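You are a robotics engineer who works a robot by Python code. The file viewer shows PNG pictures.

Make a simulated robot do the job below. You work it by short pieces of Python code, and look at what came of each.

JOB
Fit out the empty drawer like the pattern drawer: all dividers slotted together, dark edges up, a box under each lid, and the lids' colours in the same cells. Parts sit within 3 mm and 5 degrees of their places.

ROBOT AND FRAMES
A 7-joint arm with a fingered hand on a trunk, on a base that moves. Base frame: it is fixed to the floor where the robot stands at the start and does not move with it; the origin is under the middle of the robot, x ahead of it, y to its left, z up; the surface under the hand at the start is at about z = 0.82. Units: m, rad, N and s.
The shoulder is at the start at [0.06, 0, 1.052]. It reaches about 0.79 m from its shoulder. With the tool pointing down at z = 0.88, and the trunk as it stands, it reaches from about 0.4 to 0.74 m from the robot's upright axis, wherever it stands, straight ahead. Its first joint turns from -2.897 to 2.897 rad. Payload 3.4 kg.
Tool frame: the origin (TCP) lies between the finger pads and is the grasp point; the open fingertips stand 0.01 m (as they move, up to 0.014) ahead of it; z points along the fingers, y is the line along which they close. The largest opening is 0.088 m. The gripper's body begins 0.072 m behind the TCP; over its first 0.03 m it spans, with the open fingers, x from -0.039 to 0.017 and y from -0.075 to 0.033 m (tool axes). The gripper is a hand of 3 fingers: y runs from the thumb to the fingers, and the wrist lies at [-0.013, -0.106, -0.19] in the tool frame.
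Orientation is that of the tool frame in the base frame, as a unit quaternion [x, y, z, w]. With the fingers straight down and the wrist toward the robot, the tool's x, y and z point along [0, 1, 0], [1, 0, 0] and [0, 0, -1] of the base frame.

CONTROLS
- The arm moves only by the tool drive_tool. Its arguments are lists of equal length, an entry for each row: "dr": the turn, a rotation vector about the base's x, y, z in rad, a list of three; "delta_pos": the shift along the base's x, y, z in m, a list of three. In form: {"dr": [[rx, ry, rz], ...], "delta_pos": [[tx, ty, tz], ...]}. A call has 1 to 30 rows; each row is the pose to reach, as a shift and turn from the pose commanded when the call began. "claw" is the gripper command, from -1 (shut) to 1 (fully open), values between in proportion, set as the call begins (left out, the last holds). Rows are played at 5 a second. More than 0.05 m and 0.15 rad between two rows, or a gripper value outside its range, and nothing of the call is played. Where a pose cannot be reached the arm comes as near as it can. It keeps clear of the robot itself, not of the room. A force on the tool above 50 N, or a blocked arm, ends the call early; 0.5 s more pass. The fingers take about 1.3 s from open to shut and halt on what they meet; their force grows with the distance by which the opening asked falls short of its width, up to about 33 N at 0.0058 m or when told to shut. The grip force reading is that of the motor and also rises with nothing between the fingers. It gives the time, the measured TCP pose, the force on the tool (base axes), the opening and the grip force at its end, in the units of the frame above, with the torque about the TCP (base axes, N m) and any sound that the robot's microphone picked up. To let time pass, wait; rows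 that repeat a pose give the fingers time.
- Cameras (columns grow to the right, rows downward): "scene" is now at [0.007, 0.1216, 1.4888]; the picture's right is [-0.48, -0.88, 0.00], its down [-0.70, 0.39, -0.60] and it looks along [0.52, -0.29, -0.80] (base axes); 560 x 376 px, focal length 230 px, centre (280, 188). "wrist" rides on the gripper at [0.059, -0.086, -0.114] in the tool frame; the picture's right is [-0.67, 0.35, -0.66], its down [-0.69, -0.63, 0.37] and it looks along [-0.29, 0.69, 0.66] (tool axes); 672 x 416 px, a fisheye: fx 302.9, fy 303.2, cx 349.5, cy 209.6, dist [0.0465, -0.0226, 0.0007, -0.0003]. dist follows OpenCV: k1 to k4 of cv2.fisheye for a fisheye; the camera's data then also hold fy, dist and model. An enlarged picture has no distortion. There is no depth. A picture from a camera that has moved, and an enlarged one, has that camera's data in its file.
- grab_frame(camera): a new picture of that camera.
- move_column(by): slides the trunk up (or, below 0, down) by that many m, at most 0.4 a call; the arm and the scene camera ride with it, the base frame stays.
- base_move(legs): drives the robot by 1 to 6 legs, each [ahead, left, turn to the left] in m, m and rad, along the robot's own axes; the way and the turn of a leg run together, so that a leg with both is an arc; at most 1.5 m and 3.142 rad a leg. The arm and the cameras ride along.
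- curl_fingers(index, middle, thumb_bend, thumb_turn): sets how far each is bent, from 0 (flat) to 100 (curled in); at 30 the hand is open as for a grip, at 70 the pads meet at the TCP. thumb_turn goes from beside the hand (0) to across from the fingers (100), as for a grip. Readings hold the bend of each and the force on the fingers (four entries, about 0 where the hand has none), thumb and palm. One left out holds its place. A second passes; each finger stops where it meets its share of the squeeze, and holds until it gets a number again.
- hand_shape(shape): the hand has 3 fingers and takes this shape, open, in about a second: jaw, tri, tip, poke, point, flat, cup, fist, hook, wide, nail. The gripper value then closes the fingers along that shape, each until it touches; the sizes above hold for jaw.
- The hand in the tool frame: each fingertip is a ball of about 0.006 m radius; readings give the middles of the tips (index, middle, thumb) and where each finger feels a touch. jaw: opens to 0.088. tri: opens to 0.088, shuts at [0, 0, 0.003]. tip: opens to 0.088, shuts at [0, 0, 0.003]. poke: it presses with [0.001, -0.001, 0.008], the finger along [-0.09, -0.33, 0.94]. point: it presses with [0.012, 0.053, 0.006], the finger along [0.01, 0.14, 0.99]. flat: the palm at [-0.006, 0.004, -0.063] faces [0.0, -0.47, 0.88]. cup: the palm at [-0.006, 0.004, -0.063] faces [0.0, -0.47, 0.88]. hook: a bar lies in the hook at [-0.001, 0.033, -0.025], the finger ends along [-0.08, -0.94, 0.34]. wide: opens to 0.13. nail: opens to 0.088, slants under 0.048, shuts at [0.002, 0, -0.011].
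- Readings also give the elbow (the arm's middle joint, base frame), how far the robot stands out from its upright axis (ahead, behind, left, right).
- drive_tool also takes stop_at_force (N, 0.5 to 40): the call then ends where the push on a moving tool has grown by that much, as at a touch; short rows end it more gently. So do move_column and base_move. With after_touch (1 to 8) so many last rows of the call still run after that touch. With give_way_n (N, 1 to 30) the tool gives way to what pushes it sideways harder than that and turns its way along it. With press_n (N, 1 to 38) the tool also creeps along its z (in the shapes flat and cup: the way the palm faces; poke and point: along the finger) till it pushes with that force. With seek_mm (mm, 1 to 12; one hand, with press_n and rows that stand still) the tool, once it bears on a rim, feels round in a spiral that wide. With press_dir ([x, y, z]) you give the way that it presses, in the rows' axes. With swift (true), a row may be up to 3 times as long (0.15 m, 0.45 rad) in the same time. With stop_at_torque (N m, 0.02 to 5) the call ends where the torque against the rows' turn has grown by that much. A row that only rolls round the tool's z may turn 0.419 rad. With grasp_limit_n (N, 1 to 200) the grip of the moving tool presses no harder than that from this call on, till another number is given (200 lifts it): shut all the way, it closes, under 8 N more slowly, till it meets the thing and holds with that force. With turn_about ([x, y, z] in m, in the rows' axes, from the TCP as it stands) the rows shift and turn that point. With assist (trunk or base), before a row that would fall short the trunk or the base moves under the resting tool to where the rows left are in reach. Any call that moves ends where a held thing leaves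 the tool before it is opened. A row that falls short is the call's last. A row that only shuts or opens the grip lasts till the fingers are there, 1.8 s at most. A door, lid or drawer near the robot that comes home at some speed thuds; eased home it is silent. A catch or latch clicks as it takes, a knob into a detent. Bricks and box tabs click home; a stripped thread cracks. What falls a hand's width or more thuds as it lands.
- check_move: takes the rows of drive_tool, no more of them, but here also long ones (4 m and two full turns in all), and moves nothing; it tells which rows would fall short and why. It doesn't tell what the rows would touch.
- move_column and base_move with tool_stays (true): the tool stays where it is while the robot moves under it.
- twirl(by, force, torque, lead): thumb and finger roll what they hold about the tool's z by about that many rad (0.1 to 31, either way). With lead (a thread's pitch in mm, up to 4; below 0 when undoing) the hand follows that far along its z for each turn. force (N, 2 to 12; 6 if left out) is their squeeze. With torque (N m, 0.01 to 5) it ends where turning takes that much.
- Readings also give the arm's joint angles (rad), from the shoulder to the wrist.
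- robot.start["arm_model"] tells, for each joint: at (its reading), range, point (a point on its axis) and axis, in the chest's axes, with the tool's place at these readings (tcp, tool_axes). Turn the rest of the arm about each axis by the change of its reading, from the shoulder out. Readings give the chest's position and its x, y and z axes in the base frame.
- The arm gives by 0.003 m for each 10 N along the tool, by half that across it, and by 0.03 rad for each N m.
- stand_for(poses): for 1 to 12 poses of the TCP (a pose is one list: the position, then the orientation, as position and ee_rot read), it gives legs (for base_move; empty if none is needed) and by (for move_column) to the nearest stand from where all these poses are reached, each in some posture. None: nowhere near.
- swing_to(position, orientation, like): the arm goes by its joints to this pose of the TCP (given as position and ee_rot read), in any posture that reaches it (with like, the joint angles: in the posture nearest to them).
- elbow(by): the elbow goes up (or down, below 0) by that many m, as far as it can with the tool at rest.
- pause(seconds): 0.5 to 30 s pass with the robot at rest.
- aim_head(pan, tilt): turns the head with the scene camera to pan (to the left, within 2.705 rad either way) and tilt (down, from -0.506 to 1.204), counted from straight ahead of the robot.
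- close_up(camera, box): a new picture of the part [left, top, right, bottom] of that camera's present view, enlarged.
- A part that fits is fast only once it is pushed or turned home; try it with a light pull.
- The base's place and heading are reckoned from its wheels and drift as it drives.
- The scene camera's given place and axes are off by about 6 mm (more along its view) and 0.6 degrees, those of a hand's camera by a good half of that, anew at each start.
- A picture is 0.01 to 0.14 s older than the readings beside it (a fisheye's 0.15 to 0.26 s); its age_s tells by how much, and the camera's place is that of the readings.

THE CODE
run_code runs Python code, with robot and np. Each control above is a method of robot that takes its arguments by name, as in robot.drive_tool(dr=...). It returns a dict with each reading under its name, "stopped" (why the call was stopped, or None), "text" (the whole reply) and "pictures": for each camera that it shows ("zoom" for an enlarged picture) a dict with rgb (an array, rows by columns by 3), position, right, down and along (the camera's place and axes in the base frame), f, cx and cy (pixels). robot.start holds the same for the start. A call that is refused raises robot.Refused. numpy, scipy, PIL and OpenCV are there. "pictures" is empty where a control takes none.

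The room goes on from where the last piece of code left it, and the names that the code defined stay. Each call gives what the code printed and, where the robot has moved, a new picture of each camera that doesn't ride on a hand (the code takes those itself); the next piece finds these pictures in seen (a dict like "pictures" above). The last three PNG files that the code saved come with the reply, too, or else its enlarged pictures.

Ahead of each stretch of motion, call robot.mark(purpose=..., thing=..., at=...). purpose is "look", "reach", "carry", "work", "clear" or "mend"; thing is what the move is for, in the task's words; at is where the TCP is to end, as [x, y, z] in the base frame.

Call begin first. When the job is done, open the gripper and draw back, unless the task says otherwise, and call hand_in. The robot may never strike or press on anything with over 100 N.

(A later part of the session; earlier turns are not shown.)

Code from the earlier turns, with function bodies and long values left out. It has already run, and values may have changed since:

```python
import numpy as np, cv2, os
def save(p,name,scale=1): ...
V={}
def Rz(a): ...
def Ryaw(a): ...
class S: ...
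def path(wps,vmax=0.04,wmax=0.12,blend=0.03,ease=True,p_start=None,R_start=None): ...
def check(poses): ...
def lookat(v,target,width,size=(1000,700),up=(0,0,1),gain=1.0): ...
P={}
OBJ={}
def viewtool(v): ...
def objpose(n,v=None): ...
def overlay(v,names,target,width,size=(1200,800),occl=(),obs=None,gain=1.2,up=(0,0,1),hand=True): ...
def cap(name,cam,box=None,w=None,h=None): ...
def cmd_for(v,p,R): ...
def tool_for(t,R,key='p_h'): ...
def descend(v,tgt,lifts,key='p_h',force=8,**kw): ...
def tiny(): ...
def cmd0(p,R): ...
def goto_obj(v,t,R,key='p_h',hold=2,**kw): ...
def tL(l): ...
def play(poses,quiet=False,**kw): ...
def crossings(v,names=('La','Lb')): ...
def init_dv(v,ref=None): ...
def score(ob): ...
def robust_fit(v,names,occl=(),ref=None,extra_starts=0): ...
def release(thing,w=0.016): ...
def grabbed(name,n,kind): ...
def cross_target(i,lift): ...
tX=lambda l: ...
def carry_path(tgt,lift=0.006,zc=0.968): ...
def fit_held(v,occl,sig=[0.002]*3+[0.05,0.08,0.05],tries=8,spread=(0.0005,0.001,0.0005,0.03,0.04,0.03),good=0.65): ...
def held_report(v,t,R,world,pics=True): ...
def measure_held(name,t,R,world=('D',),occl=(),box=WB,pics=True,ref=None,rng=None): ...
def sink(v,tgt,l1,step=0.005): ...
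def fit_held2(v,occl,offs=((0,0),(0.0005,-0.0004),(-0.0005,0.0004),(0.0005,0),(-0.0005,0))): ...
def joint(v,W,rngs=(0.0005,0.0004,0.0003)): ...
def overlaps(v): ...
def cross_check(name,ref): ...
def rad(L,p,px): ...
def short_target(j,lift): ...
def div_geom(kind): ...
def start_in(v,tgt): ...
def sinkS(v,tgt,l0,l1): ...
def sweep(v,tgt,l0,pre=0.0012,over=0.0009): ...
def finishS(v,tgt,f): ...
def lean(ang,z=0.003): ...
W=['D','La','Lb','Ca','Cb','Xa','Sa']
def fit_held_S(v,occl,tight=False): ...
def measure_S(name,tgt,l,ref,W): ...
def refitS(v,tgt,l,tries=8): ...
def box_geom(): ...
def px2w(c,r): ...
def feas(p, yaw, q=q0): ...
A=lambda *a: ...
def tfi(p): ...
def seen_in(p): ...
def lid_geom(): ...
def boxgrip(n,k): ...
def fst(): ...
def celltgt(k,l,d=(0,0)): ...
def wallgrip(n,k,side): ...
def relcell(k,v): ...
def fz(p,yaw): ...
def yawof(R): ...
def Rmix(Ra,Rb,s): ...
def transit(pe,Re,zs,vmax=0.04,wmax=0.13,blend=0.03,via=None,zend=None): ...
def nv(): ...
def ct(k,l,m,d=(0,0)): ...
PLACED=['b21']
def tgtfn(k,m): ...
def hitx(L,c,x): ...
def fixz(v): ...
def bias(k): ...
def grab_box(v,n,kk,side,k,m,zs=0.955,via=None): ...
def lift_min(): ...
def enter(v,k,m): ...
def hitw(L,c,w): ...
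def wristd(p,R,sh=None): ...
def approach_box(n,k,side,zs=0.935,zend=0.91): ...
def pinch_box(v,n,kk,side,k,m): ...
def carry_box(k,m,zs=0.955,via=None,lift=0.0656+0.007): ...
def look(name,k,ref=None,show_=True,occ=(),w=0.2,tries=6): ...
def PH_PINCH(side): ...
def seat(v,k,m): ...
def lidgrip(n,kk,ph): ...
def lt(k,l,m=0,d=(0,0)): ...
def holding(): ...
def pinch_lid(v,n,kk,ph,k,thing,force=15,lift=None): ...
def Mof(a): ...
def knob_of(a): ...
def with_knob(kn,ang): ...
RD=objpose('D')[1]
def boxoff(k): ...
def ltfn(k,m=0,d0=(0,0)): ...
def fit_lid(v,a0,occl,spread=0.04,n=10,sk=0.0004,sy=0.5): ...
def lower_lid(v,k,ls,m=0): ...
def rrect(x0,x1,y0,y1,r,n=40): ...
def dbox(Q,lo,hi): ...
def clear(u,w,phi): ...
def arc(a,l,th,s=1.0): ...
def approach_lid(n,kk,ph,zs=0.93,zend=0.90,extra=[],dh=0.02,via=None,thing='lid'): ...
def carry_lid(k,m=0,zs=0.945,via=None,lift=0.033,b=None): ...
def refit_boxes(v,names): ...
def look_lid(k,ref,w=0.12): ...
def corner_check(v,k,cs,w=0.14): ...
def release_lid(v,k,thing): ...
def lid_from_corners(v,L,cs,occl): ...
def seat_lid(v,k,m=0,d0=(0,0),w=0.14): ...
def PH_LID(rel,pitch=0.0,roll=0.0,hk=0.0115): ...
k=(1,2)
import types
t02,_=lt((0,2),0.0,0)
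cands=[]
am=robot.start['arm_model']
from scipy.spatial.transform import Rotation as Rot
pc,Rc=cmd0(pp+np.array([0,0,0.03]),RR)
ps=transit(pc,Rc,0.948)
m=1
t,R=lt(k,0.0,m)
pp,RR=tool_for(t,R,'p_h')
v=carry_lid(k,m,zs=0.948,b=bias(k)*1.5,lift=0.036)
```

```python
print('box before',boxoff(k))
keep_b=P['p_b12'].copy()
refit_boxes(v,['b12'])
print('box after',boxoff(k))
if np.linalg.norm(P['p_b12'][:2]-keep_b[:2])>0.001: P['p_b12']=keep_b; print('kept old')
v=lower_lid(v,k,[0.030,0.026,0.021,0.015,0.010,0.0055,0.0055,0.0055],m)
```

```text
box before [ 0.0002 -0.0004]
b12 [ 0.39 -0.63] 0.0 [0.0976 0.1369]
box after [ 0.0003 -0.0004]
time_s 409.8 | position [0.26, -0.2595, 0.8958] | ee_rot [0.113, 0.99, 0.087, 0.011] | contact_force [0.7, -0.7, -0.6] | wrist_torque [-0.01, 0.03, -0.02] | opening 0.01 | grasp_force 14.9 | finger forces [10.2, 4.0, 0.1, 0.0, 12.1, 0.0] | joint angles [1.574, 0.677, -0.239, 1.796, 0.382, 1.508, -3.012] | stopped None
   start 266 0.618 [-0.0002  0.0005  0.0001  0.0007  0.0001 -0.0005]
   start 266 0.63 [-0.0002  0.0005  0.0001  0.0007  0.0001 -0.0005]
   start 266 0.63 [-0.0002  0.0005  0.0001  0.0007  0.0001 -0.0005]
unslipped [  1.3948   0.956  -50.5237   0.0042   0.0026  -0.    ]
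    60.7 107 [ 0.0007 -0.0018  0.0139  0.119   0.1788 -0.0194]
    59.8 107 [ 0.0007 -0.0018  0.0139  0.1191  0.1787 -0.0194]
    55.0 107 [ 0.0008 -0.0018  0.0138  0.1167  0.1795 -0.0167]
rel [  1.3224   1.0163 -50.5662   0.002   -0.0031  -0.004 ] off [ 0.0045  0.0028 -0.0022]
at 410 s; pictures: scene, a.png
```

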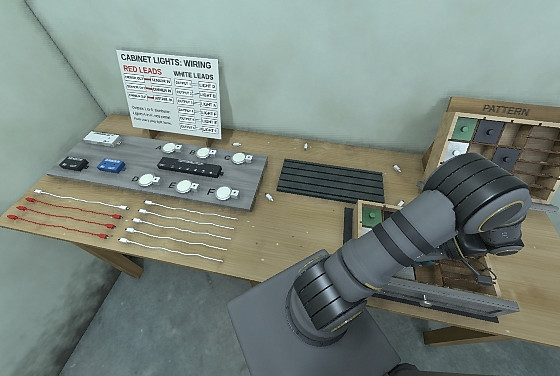

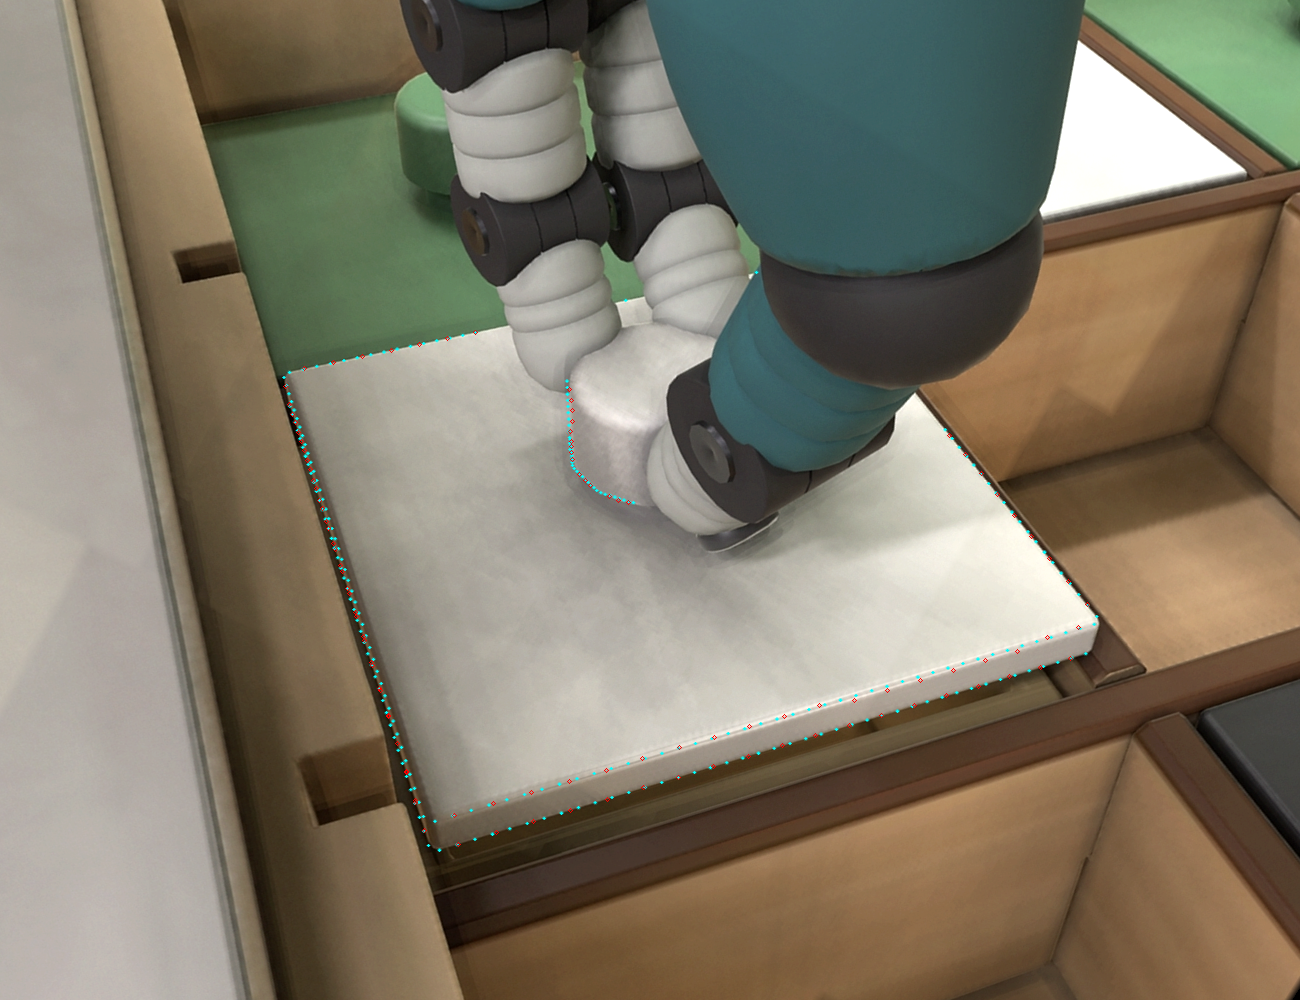

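```python
v,ok=seat_lid(v,k,m)
print(ok)
```

```text
time_s 411.6 | position [0.2577, -0.2589, 0.8943] | ee_rot [0.114, 0.99, 0.087, 0.015] | contact_force [0.5, 1.8, 2.1] | wrist_torque [-0.02, -0.02, -0.02] | opening 0.0098 | grasp_force 15.1 | finger forces [11.6, 4.7, 0.0, 0.0, 12.5, 0.0] | joint angles [1.703, 0.674, -0.094, 1.794, 0.316, 1.478, -2.967] | stopped stopped in row 7: the force on the tool changed by as much as was asked; the commanded pose now lies on the row's line, as far along as the tool got
STOPPED stopped in row 7: the force on the tool changed by as much as was asked; the commanded pose now lies on the row's line, as far along as the tool got
{'touch': [[0.0052, 0.0081, 0.0027], [-0.0065, 0.0062, 0.0042], [-0.0001, -0.0085, 0.0029]], 'finger forces': [11.6, 4.7, 0.0, 0.0, 12.5, 0.0], 'opening': 0.0098, 'grasp_force': 15.1, 'mean force': None, 'fingertips': [[0.0066, 0.0114, 0.0029], [-0.0094, 0.0081, 0.0028], [0.0, -0.0115, 0.0021]]}
   start 287 0.556 [-0.0021 -0.001   0.0023  0.0021  0.0011 -0.0008]
   start 285 0.561 [-0.0021 -0.001   0.0023  0.0021  0.0011 -0.0008]
   start 286 0.562 [-0.0021 -0.0009  0.0023  0.0021  0.0011 -0.0008]
unslipped [  0.2192  -0.5963 -46.7428  -0.008   -0.0019  -0.0041]
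    33.3 72 [-0.0007 -0.0021  0.0136  0.0903  0.1701 -0.0902]
    30.6 71 [-0.0007 -0.0021  0.0136  0.0902  0.1702 -0.0902]
    22.9 48 [-0.0001 -0.0022  0.0138  0.1538  0.1804 -0.0393]
rel [  0.049    0.8632 -46.9445  -0.0833   0.0083  -0.026 ] off [ 0.0051  0.003  -0.0025]
False
at 412 s; pictures: scene, a.png, b.png
```

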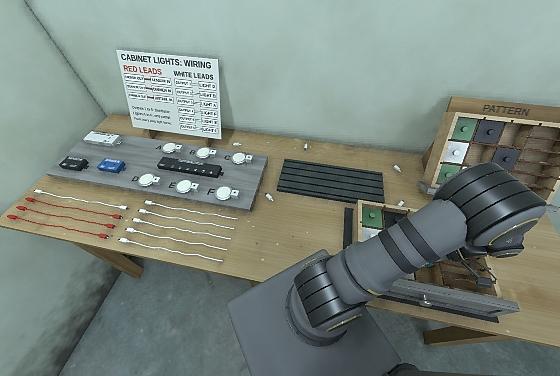

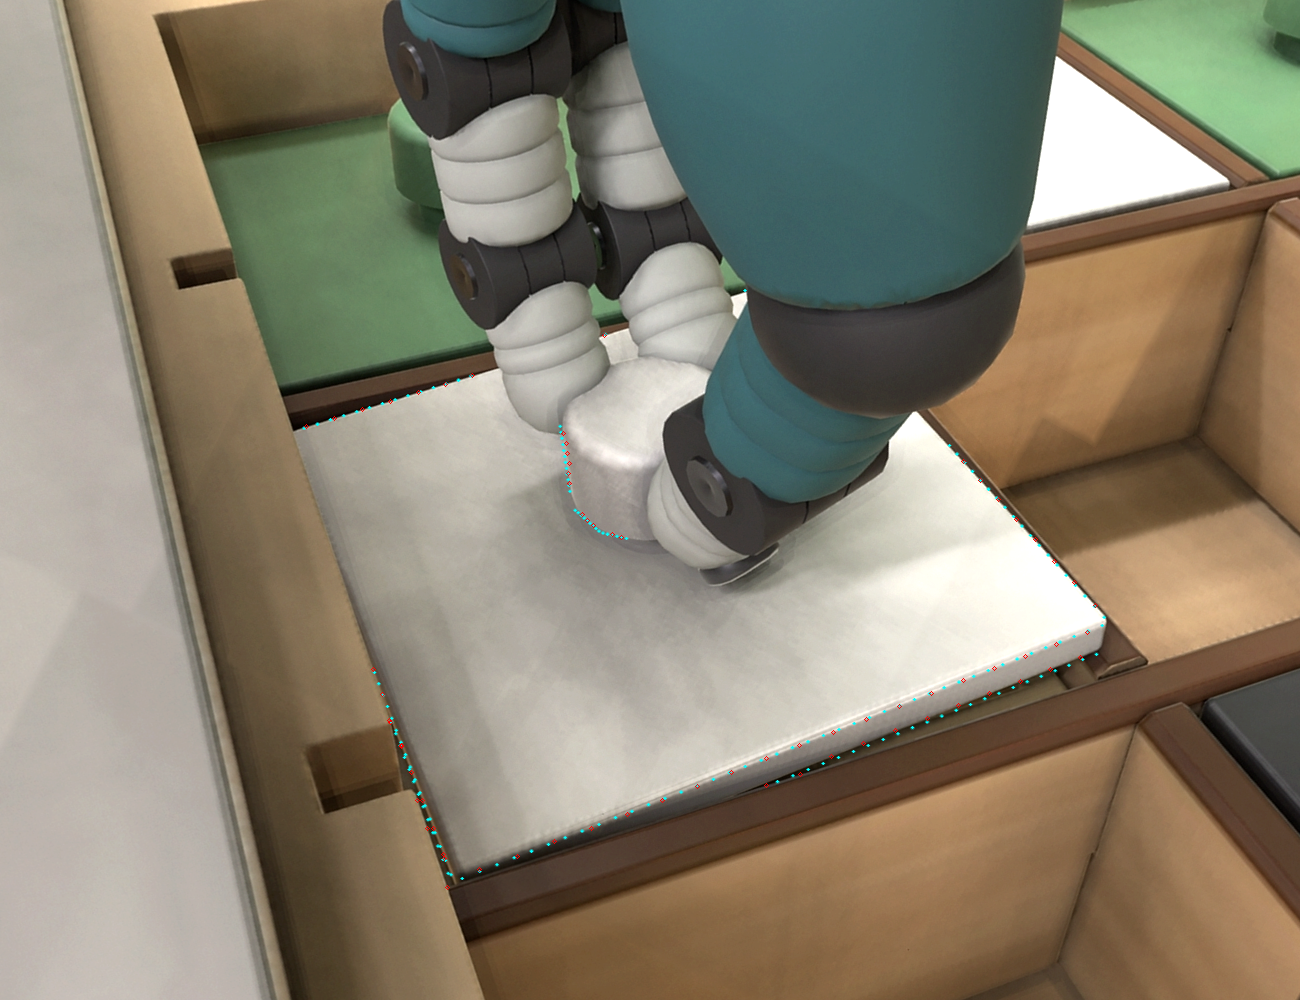

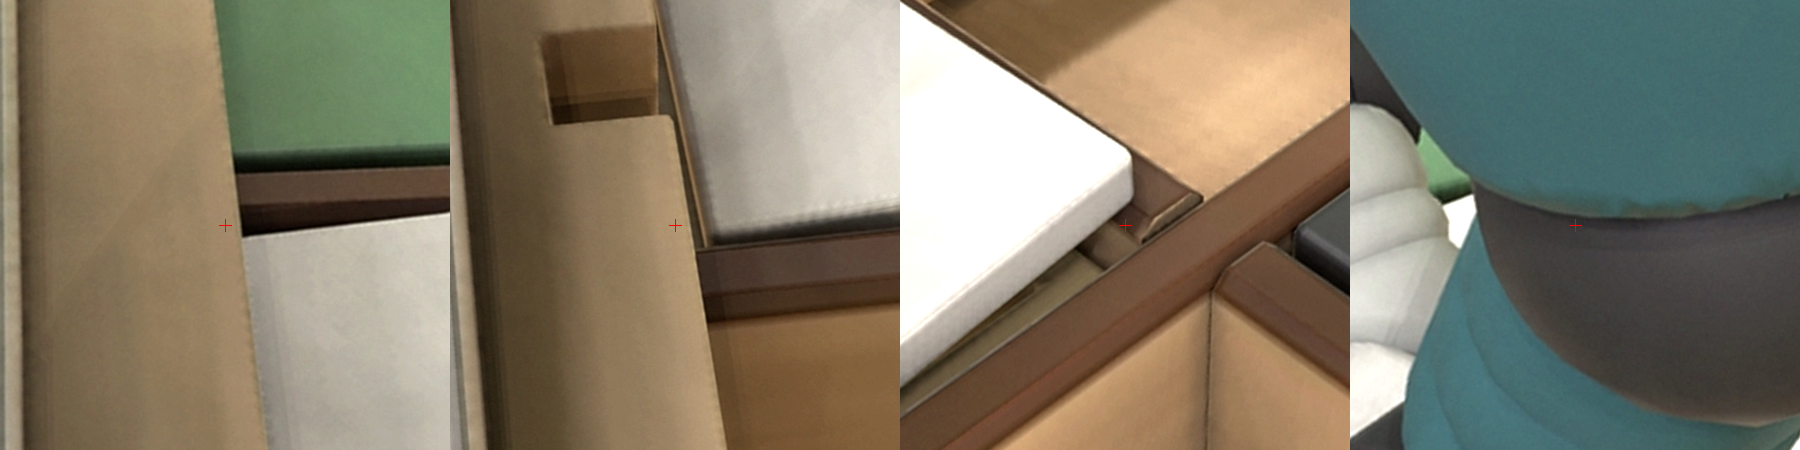

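```python
L=lookat(v,celltgt(k,0.045)[0],0.11,(1500,1200),gain=1.5)
save(L,'a.png')
print(P['p_h'], relcell(k,v))
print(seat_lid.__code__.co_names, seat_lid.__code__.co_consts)
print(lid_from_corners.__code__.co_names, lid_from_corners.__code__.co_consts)
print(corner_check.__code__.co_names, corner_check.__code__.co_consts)
```

```text
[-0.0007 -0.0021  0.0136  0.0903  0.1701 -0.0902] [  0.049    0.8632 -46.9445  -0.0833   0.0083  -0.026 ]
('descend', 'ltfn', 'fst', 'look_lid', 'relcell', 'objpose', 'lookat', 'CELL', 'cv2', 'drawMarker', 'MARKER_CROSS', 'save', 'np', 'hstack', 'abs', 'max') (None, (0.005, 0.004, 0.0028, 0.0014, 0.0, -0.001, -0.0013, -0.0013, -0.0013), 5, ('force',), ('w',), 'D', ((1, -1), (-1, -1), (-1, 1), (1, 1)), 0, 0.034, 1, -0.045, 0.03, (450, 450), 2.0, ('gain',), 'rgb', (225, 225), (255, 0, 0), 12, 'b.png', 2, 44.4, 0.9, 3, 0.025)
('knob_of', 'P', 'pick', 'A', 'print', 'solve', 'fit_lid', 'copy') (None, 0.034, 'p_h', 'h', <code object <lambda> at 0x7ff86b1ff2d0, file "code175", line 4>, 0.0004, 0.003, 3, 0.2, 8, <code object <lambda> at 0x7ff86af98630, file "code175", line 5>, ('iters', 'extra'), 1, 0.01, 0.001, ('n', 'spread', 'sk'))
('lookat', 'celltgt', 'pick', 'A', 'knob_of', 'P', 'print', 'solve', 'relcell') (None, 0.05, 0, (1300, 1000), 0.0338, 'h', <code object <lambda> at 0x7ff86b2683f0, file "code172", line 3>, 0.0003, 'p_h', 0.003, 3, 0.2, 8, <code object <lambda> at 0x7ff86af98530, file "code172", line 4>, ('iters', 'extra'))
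at 412 s; pictures: a.png
```

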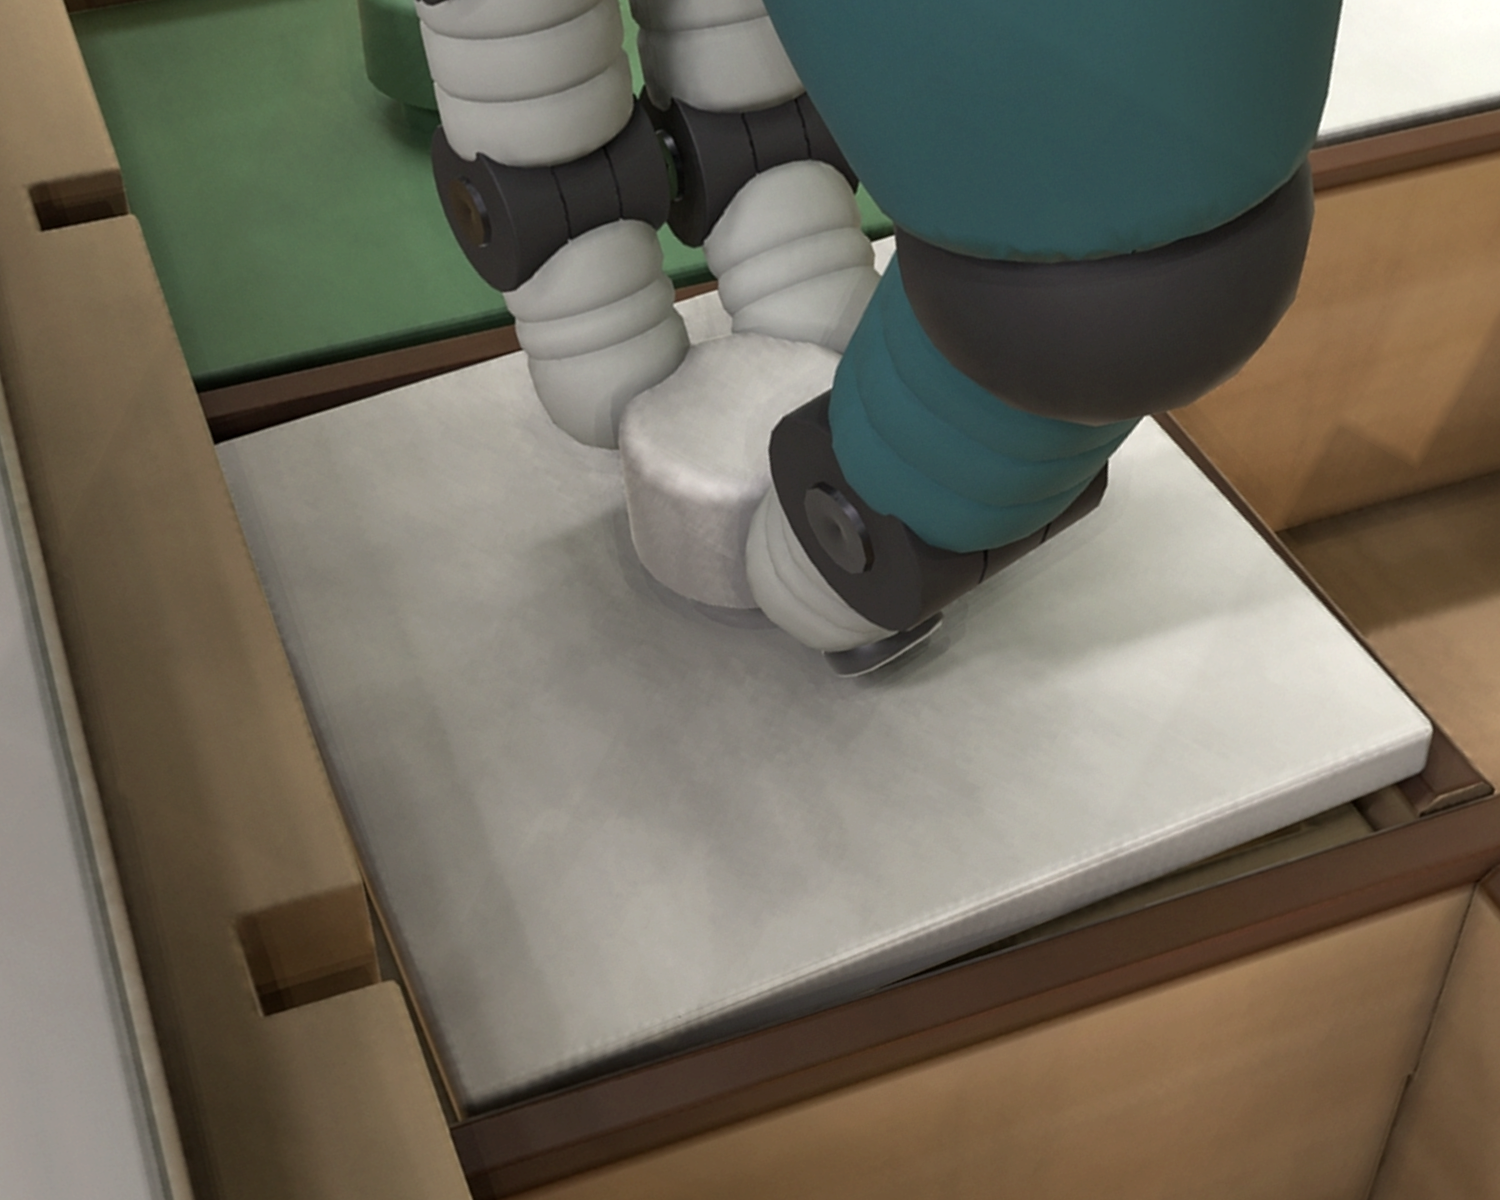

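```python
ph_auto=P['p_h'].copy()
pts=[]
corner_check(v,k,[((1,-1),(464,873)),((-1,-1),(1104,620))],0.15) if False else None
lid_from_corners(v,L,[((1,-1),(478,1094)),((-1,-1),(1429,722))],W+PLACED)
print(P['p_h'],relcell(k,v))
save(overlay(v,['h','b12'],celltgt(k,0.045)[0],0.11,(1500,1200),occl=W+PLACED,gain=1.5),'a.png')
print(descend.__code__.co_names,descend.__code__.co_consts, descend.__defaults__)
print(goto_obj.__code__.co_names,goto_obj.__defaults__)
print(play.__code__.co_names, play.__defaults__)
```

```text
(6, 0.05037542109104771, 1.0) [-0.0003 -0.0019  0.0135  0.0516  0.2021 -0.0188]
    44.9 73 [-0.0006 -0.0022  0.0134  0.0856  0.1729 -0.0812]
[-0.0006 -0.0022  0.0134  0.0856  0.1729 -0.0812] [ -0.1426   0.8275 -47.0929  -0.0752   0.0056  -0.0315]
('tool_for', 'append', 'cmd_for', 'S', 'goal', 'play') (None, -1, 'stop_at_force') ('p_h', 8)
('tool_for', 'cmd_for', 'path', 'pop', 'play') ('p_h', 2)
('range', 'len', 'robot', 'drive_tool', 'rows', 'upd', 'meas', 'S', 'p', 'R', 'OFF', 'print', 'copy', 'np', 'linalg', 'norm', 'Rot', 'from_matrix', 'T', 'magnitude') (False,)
at 412 s; pictures: a.png
```

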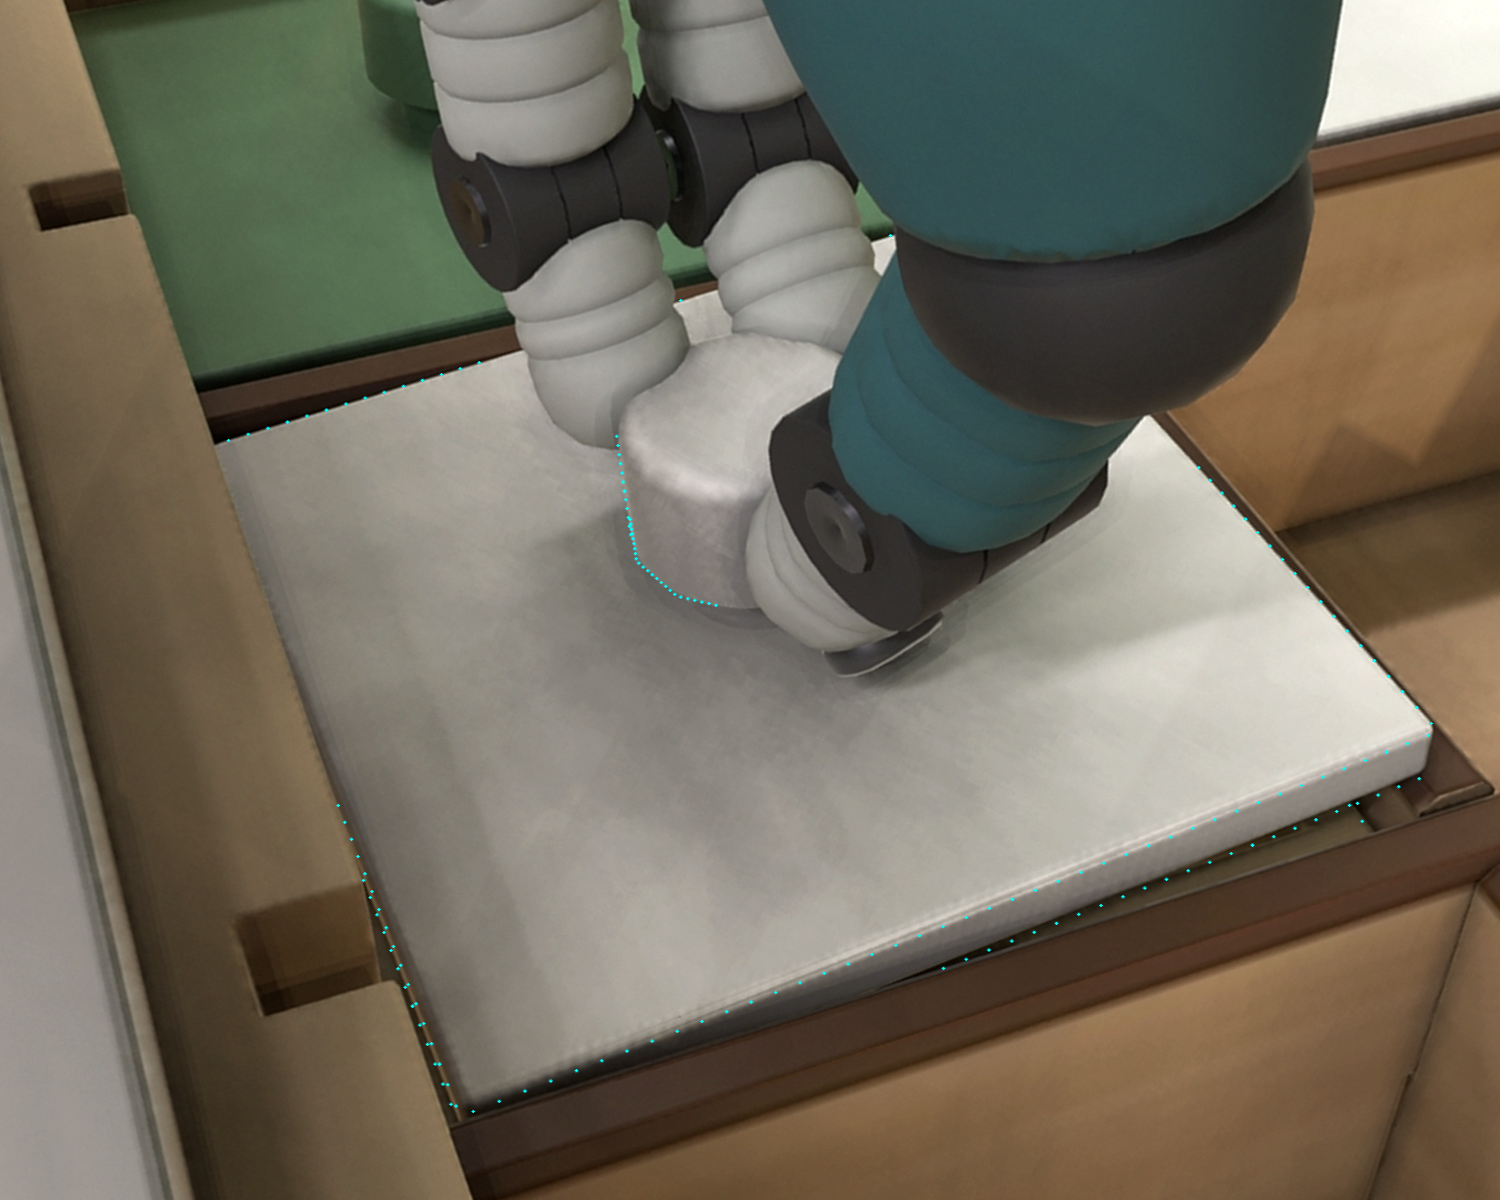

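```python
t0,R0=objpose('h',v)
tT,RT=ltfn(k,m,None)(0.0) if ltfn.__defaults__ is None else ltfn(k,m)(0.0)
print(RD.T@(tT-t0)*1000, Rot.from_matrix(RD.T@(RT@R0.T)@RD).as_rotvec())
dv_=RD.T@(tT-t0)
rv=Rot.from_matrix(RD.T@(RT@R0.T)@RD).as_rotvec()
def tg(s):
    a,b,c=s   # a: share of slide and yaw, b: share of levelling, c: extra press (m)
    t=t0+RD@np.array([dv_[0]*a*0.6,(dv_[1]-0.0004)*a,dv_[2]*b+c])
    R=RD@Rot.from_rotvec([rv[0]*b,rv[1]*b,rv[2]*a*0.8]).as_matrix()@RD.T@R0
    return t,R
seq=[(0.6,0,-0.0003),(1,0,-0.0003),(1,0.1,0),(1,0.4,0),(1,0.75,0),(1,1,0),(1,1,0.0008),(1,1,0.0012),(1,1,0.0012),(1,1,0.0012)]
for s in seq[:6:2]+seq[-1:]:
    p_,R_=cmd_for(v,*tool_for(*tg(s),'p_h')); print(np.round(RD.T@(p_-S.p)*1000,2),np.round(Rot.from_matrix(R_@S.R.T).as_rotvec(),3))
tiny()
```

```text
[  3.3136 157.3489  -5.3496] [ 0.0097 -0.113  -1.2149]
[ 0.82 94.43 -0.3 ] [ 0.    -0.     0.583]
[  1.62 157.42  -0.54] [-0.01   0.005  0.972]
[  2.51 157.05  -4.02] [-0.077  0.036  0.972]
[  2.85 156.9   -4.14] [-0.103  0.048  0.972]
at 412 s; pictures: z.png
```

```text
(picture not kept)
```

```python
print(t0,R0); print(tT,RT); print(lt(k,0.0,m)); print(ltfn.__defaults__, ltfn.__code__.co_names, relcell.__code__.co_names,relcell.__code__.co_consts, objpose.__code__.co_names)
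print(k,m,OBJ['h']['frame'] if isinstance(OBJ['h'],dict) and 'frame' in OBJ['h'] else OBJ['h'].keys())
print(viewtool(v))
tiny()
```

```text
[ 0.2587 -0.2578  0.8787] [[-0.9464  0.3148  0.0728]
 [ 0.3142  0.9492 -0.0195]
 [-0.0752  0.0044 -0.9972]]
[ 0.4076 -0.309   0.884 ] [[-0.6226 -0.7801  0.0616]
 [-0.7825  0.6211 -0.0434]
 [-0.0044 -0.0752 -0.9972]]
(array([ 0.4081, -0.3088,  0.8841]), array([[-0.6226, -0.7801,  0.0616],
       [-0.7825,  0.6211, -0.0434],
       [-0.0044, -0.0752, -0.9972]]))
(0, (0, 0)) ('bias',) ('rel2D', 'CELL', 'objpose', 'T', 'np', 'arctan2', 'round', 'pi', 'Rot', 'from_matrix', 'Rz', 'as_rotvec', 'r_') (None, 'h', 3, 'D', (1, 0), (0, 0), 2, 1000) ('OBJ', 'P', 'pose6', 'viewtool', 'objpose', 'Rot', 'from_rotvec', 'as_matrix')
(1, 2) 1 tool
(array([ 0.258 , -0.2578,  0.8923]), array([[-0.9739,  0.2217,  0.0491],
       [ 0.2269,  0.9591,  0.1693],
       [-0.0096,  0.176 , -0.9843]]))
at 412 s; pictures: z.png
```

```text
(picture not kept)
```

```python
import dis
names_={'t0','R0','tT','RT','dv_','rv','tg','seq','s','p_','R_','pts','ph_auto','L','caps','pt','Rt','Rm','c','t','R','pp','RR','am','pc','Rc','ps','R2','fn','n','a','cands','t02','vv','mm','dy','dp','dpit','keep_b'}
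def globs(co):
    out=set(i.argval for i in dis.get_instructions(co) if i.opname=='LOAD_GLOBAL')
    for cc in co.co_consts:
        if isinstance(cc,types.CodeType): out|=globs(cc)
    return out
for n_,f_ in list(globals().items()):
    if isinstance(f_,types.FunctionType) and f_.__globals__ is globals():
        u_=globs(f_.__code__)&names_
        if u_: print(n_,u_)
tL0,RL0=t0.copy(),R0.copy()
R0=np.array([[0.,1,0],[1,0,0],[0,0,-1]])
print(lt(k,0.0,0)); print(lt(k,0.0,1)); print(ltfn(k,m)(0.0)); print(relcell(k,v)); print(objpose('h',v))
tiny()
```

```text
Ryaw {'R0'}
toworld {'R0'}
tg {'dv_', 't0', 'rv', 'R0'}
(array([ 0.258 , -0.2574,  0.876 ]), array([[ 0.3447,  0.9387,  0.    ],
       [ 0.9387, -0.3447,  0.    ],
       [ 0.    ,  0.    , -1.    ]]))
(array([ 0.258 , -0.2574,  0.876 ]), array([[-0.9387,  0.3447,  0.    ],
       [ 0.3447,  0.9387,  0.    ],
       [ 0.    ,  0.    , -1.    ]]))
(array([ 0.2577, -0.257 ,  0.876 ]), array([[-0.9387,  0.3447,  0.    ],
       [ 0.3447,  0.9387,  0.    ],
       [ 0.    ,  0.    , -1.    ]]))
[ -0.1426   0.8275 -47.0929  -0.0752   0.0056  -0.0315]
(array([ 0.2587, -0.2578,  0.8787]), array([[-0.9464,  0.3148,  0.0728],
       [ 0.3142,  0.9492, -0.0195],
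       [-0.0752,  0.0044, -0.9972]]))
at 412 s; pictures: z.png
```

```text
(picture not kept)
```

```python
tT,RT=ltfn(k,m)(0.0)
dv_=RD.T@(tT-tL0)
rv=Rot.from_matrix(RD.T@(RT@RL0.T)@RD).as_rotvec()
print(dv_*1000,rv)
assert np.abs(dv_).max()<0.004 and np.abs(rv).max()<0.1
def tg(s):
    a,b,c=s
    t=tL0+RD@np.array([dv_[0]*a*0.6,(dv_[1]-0.0006)*a,dv_[2]*b+c])
    R=RD@Rot.from_rotvec([rv[0]*b,rv[1]*b,rv[2]*a*0.8]).as_matrix()@RD.T@RL0
    return t,R
seq=[(0.6,0,-0.0003),(1,0,-0.0003),(1,0.1,0),(1,0.4,0),(1,0.75,0),(1,1,0),(1,1,0.0007),(1,1,0.001),(1,1,0.001),(1,1,0.001)]
for s_ in seq:
    p_,R_=cmd_for(v,*tool_for(*tg(s_),'p_h')); d_=RD.T@(p_-S.p)*1000
    print(np.round(d_,2),np.round(Rot.from_matrix(R_@S.R.T).as_rotvec(),3))
    assert np.abs(d_).max()<6
robot.mark(purpose='carry',thing='white lid',at=[float(x) for x in p_])
descend(v,tg,seq,'p_h',5)
print(fst())
v=look_lid(k,v)
tiny() if False else None
```

```text
[ 0.4134 -1.2694  2.6929] [ 0.0752 -0.0056  0.0315]
[ 0.16 -1.13 -0.3 ] [ 0.    -0.    -0.015]
[ 0.27 -1.88 -0.3 ] [-0.     0.    -0.025]
[ 0.27 -1.77  0.26] [ 0.002  0.007 -0.025]
[ 0.29 -1.47  1.06] [ 0.008  0.029 -0.025]
[ 0.31 -1.11  2.  ] [ 0.015  0.054 -0.025]
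[ 0.33 -0.85  2.67] [ 0.021  0.073 -0.025]
[ 0.33 -0.85  3.37] [ 0.021  0.073 -0.025]
[ 0.33 -0.85  3.67] [ 0.021  0.073 -0.025]
[ 0.33 -0.85  3.67] [ 0.021  0.073 -0.025]
[ 0.33 -0.85  3.67] [ 0.021  0.073 -0.025]
time_s 413.7 | position [0.2566, -0.2577, 0.8899] | ee_rot [0.131, 0.987, 0.093, -0.02] | contact_force [-0.6, -1.0, 4.0] | wrist_torque [-0.02, -0.03, 0.01] | opening 0.0111 | grasp_force 15.1 | finger forces [11.9, 7.0, 0.1, 0.0, 14.4, 0.0] | joint angles [1.676, 0.695, -0.108, 1.777, 0.307, 1.485, -2.889] | stopped None
{'touch': [[0.0029, 0.0086, 0.0029], [-0.0061, 0.0067, 0.0045], [0.0003, -0.0082, 0.0025]], 'finger forces': [11.9, 7.0, 0.1, 0.0, 14.4, 0.0], 'opening': 0.0111, 'grasp_force': 15.1, 'mean force': [0.37, -0.29, 3.21], 'fingertips': [[0.0042, 0.0121, 0.0035], [-0.01, 0.0087, 0.0029], [0.0, -0.0115, 0.0021]]}
None
   start 231 0.708 [ 0.0017  0.      0.0001  0.0014  0.001  -0.0008]
   start 232 0.704 [ 0.0017  0.      0.0001  0.0014  0.001  -0.0008]
   start 232 0.703 [ 0.0017  0.      0.0001  0.0014  0.001  -0.0008]
unslipped [  0.1482  -1.1568 -44.4631  -0.001    0.001   -0.0037]
    39.9 49 [-0.001  -0.0023  0.0133  0.0937  0.1681 -0.0837]
    39.9 49 [-0.001  -0.0023  0.0133  0.0937  0.1681 -0.0837]
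    39.9 49 [-0.001  -0.0023  0.0133  0.0937  0.1681 -0.0837]
rel [  0.0829  -0.8269 -44.5146  -0.0021   0.0051   0.0046] off [ 0.005   0.0031 -0.0014]
at 414 s; pictures: scene, a.png
```

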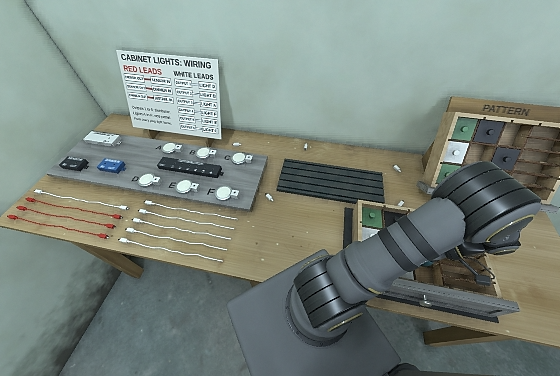

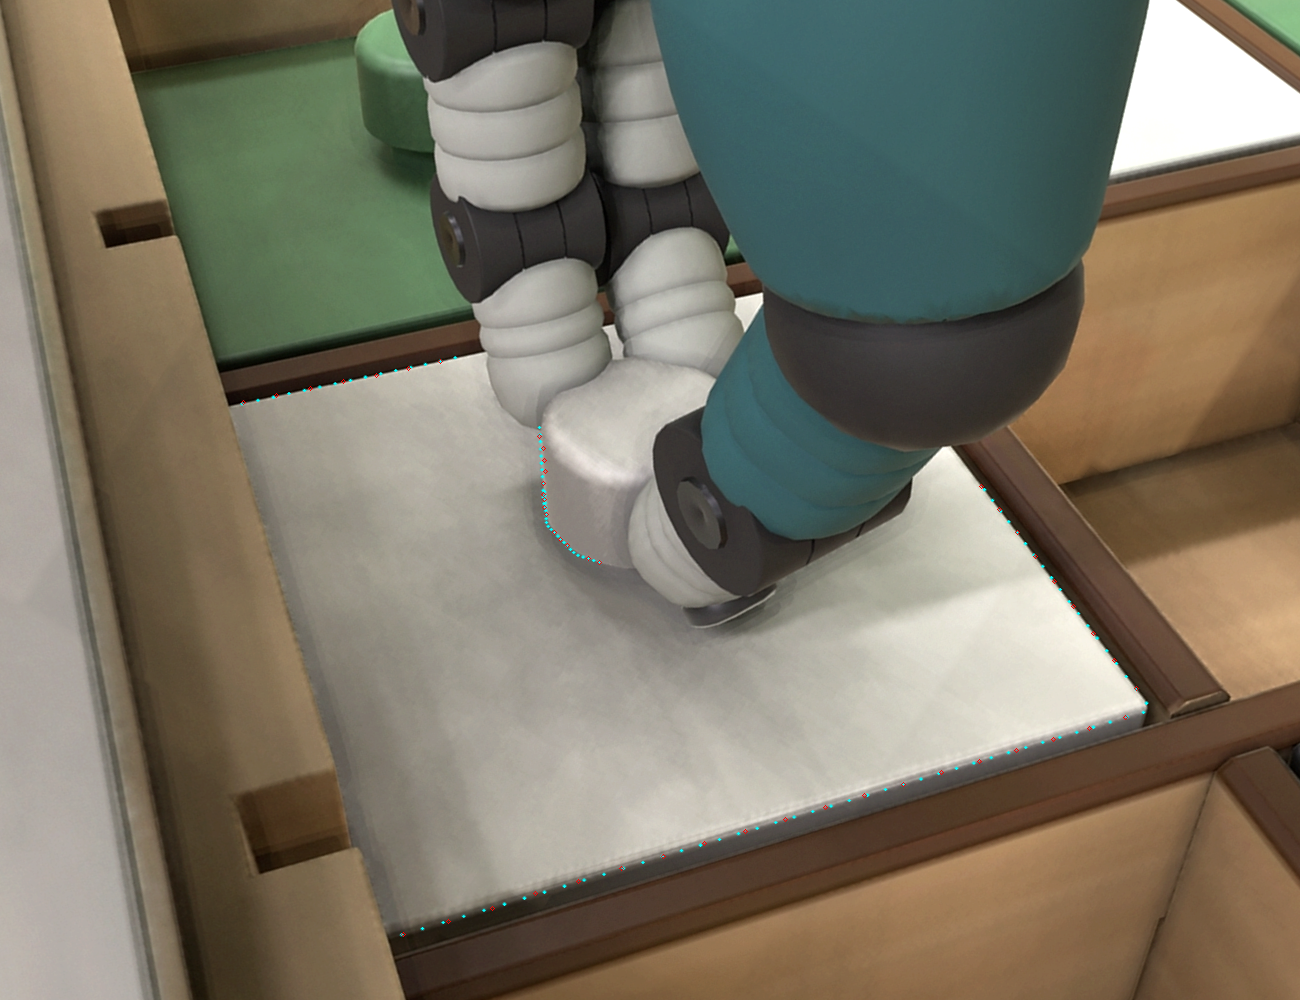

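```python
v=release_lid(v,k,'white lid')
```

```text
6, 1.0]]
head pan, tilt: [-0.501, 0.932] [-0.3, 0.4, 0.2]
   start 211 0.667 [ 0.0136 -0.0095  0.0026 -0.     -0.0018 -0.0015]
   start 351 0.56 [-0.0003 -0.0018  0.0014  0.001   0.0003 -0.0014]
   start 352 0.559 [-0.0003 -0.0018  0.0014  0.001   0.0003 -0.0014]
w136 (67, 0.04778705620123015, 1.0) {'l12': 67}
p_l12      [-0.111  -0.0768  0.0212  0.0019  0.0007  0.0055] +- [0.0004 0.0002 0.0004 0.0061 0.0076 0.0047]
[ -0.0736  -0.7849 -44.4175]
at 416 s; pictures: scene, b.png
```

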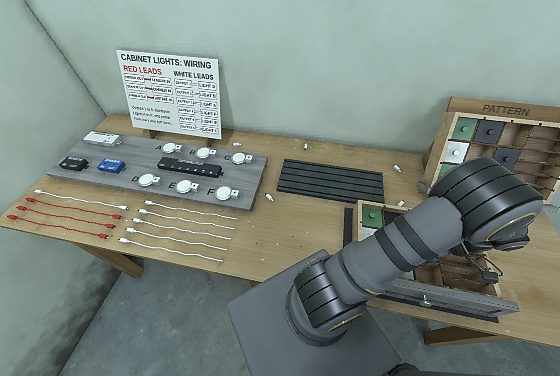

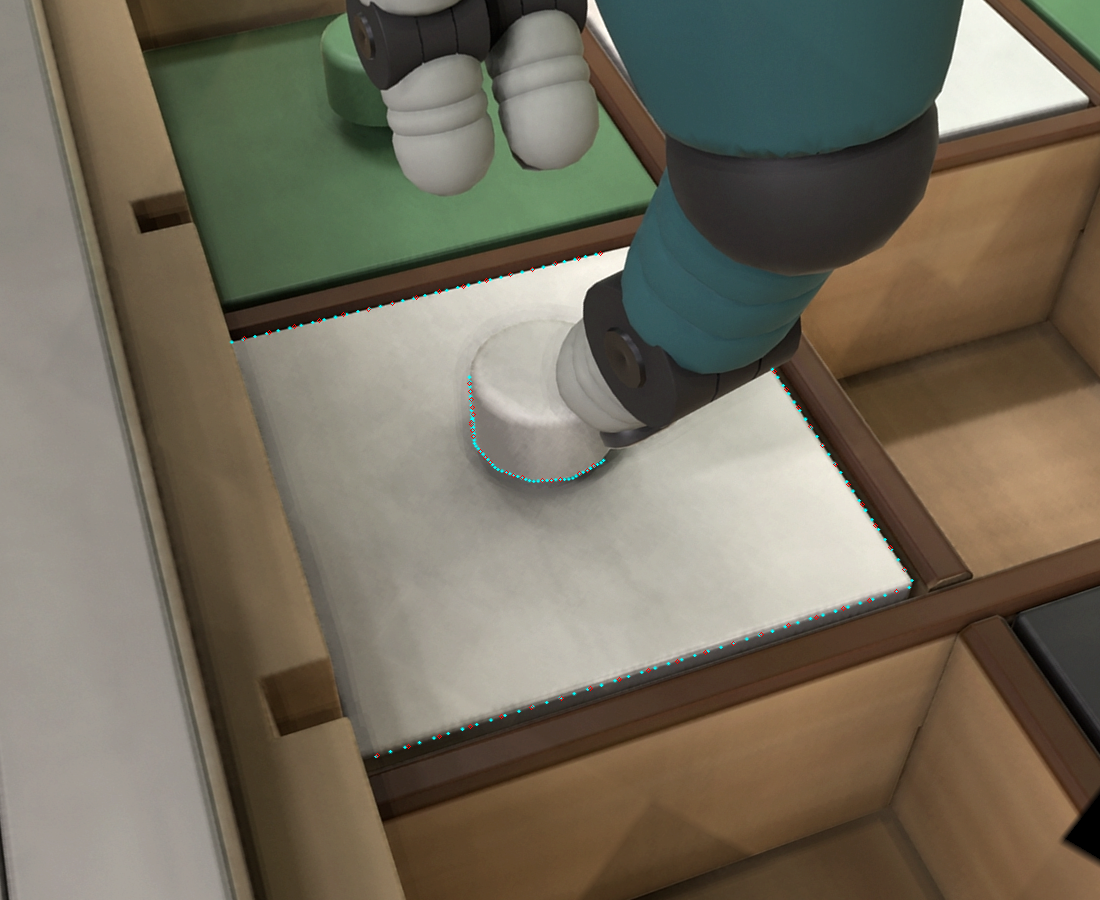

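```python
pe=np.array([0.58,0.06,1.02]); Re=Ryaw(0.34)
ps=path([(S.p+np.array([0,0,0.07]),S.R),(pe,Re)],vmax=0.04,wmax=0.13,blend=0.04)
c_=check(ps[:30]); print(len(ps),c_)
assert c_.startswith('every') and len(ps)<=30
robot.mark(purpose='clear',thing='drawer',at=[float(x) for x in pe])
r=play(ps,claw=1.0)
sv=cap('s13','scene',[340,180,520,320],45,35)
z1=robot.close_up(camera='scene',box=[345,190,525,320])['pictures']['zoom']
z2=robot.close_up(camera='scene',box=[415,90,560,215])['pictures']['zoom']
from PIL import Image
Image.fromarray(z1['rgb']).resize((z1['rgb'].shape[1]*2,z1['rgb'].shape[0]*2),Image.LANCZOS).save('a.png')
Image.fromarray(z2['rgb']).resize((z2['rgb'].shape[1]*2,z2['rgb'].shape[0]*2),Image.LANCZOS).save('b.png')
```

```text
15 every row is in reach
fingertips at the last pose, as now bent (base frame): [[0.6, 0.073, 1.015], [0.604, 0.059, 1.015], [0.566, 0.056, 1.016]]
time_s 420.3 | position [0.585, 0.0617, 1.0187] | ee_rot [0.576, 0.818, 0.0, 0.0] | contact_force [0.3, -0.6, 0.2] | wrist_torque [0.01, 0.02, 0.0] | opening 0.0869 | grasp_force 0.0 | finger forces [0.0, 0.1, 0.0, 0.0, 0.0, 0.0] | joint angles [0.948, 0.0, 0.611, 2.192, 0.553, 0.386, -0.792] | stopped None
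at 420 s; pictures: scene, a.png, b.png
```

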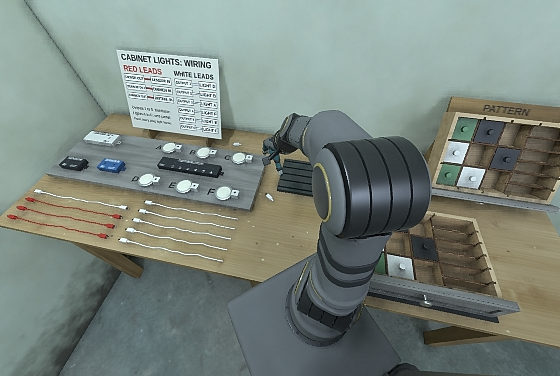

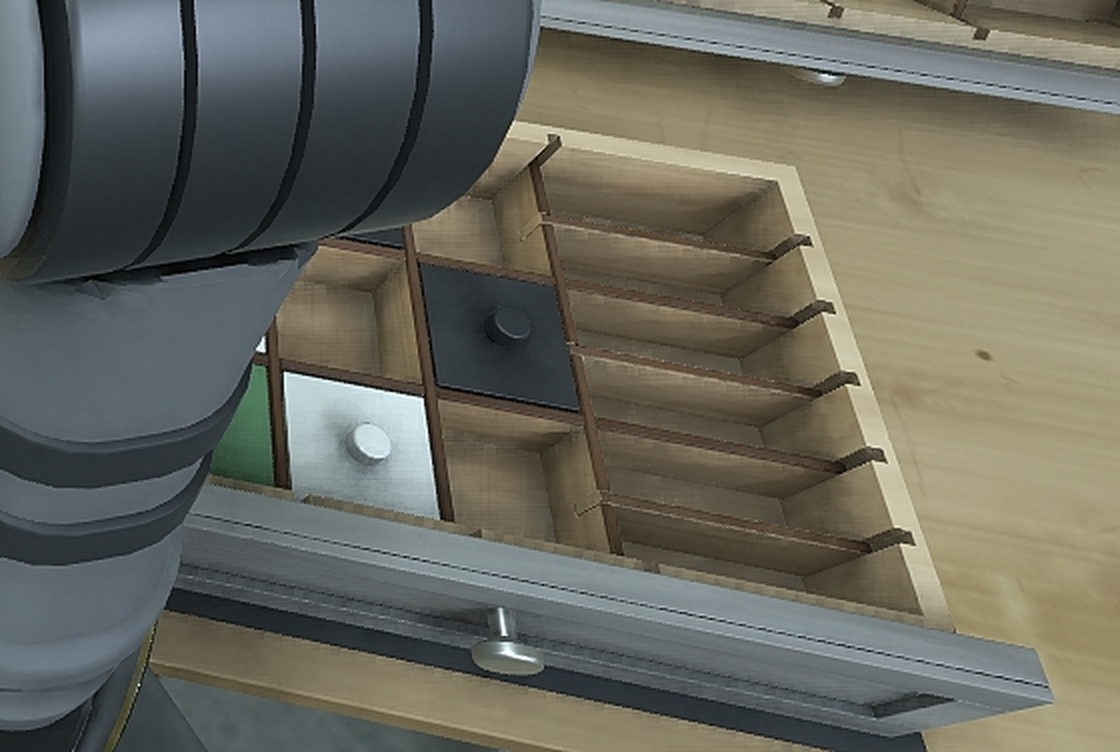

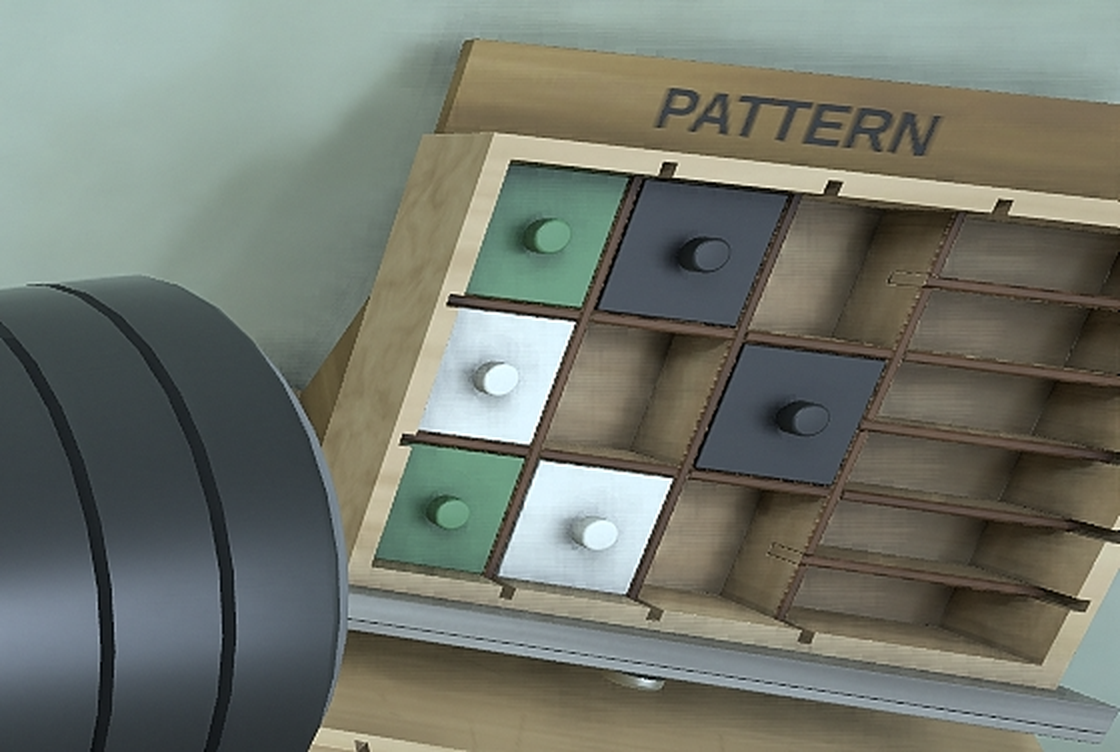

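```python
v2=cap(nv(),'wrist',[0,0,672,416],112,104)
Image.fromarray(v2['full']['rgb']).resize((1344,832)).save('b.png')
L=lookat(v2,celltgt((1,1),0.045)[0]+RD@np.array([-0.04,0,0]),0.45,(1400,1000),gain=1.4)
save(L,'a.png')
vp=V['w136']
L=lookat(vp,celltgt((1,1),0.045)[0],0.40,(1400,1100),gain=1.3)
save(L,'c.png')
```

```text
at 420 s; pictures: b.png, a.png, c.png
```

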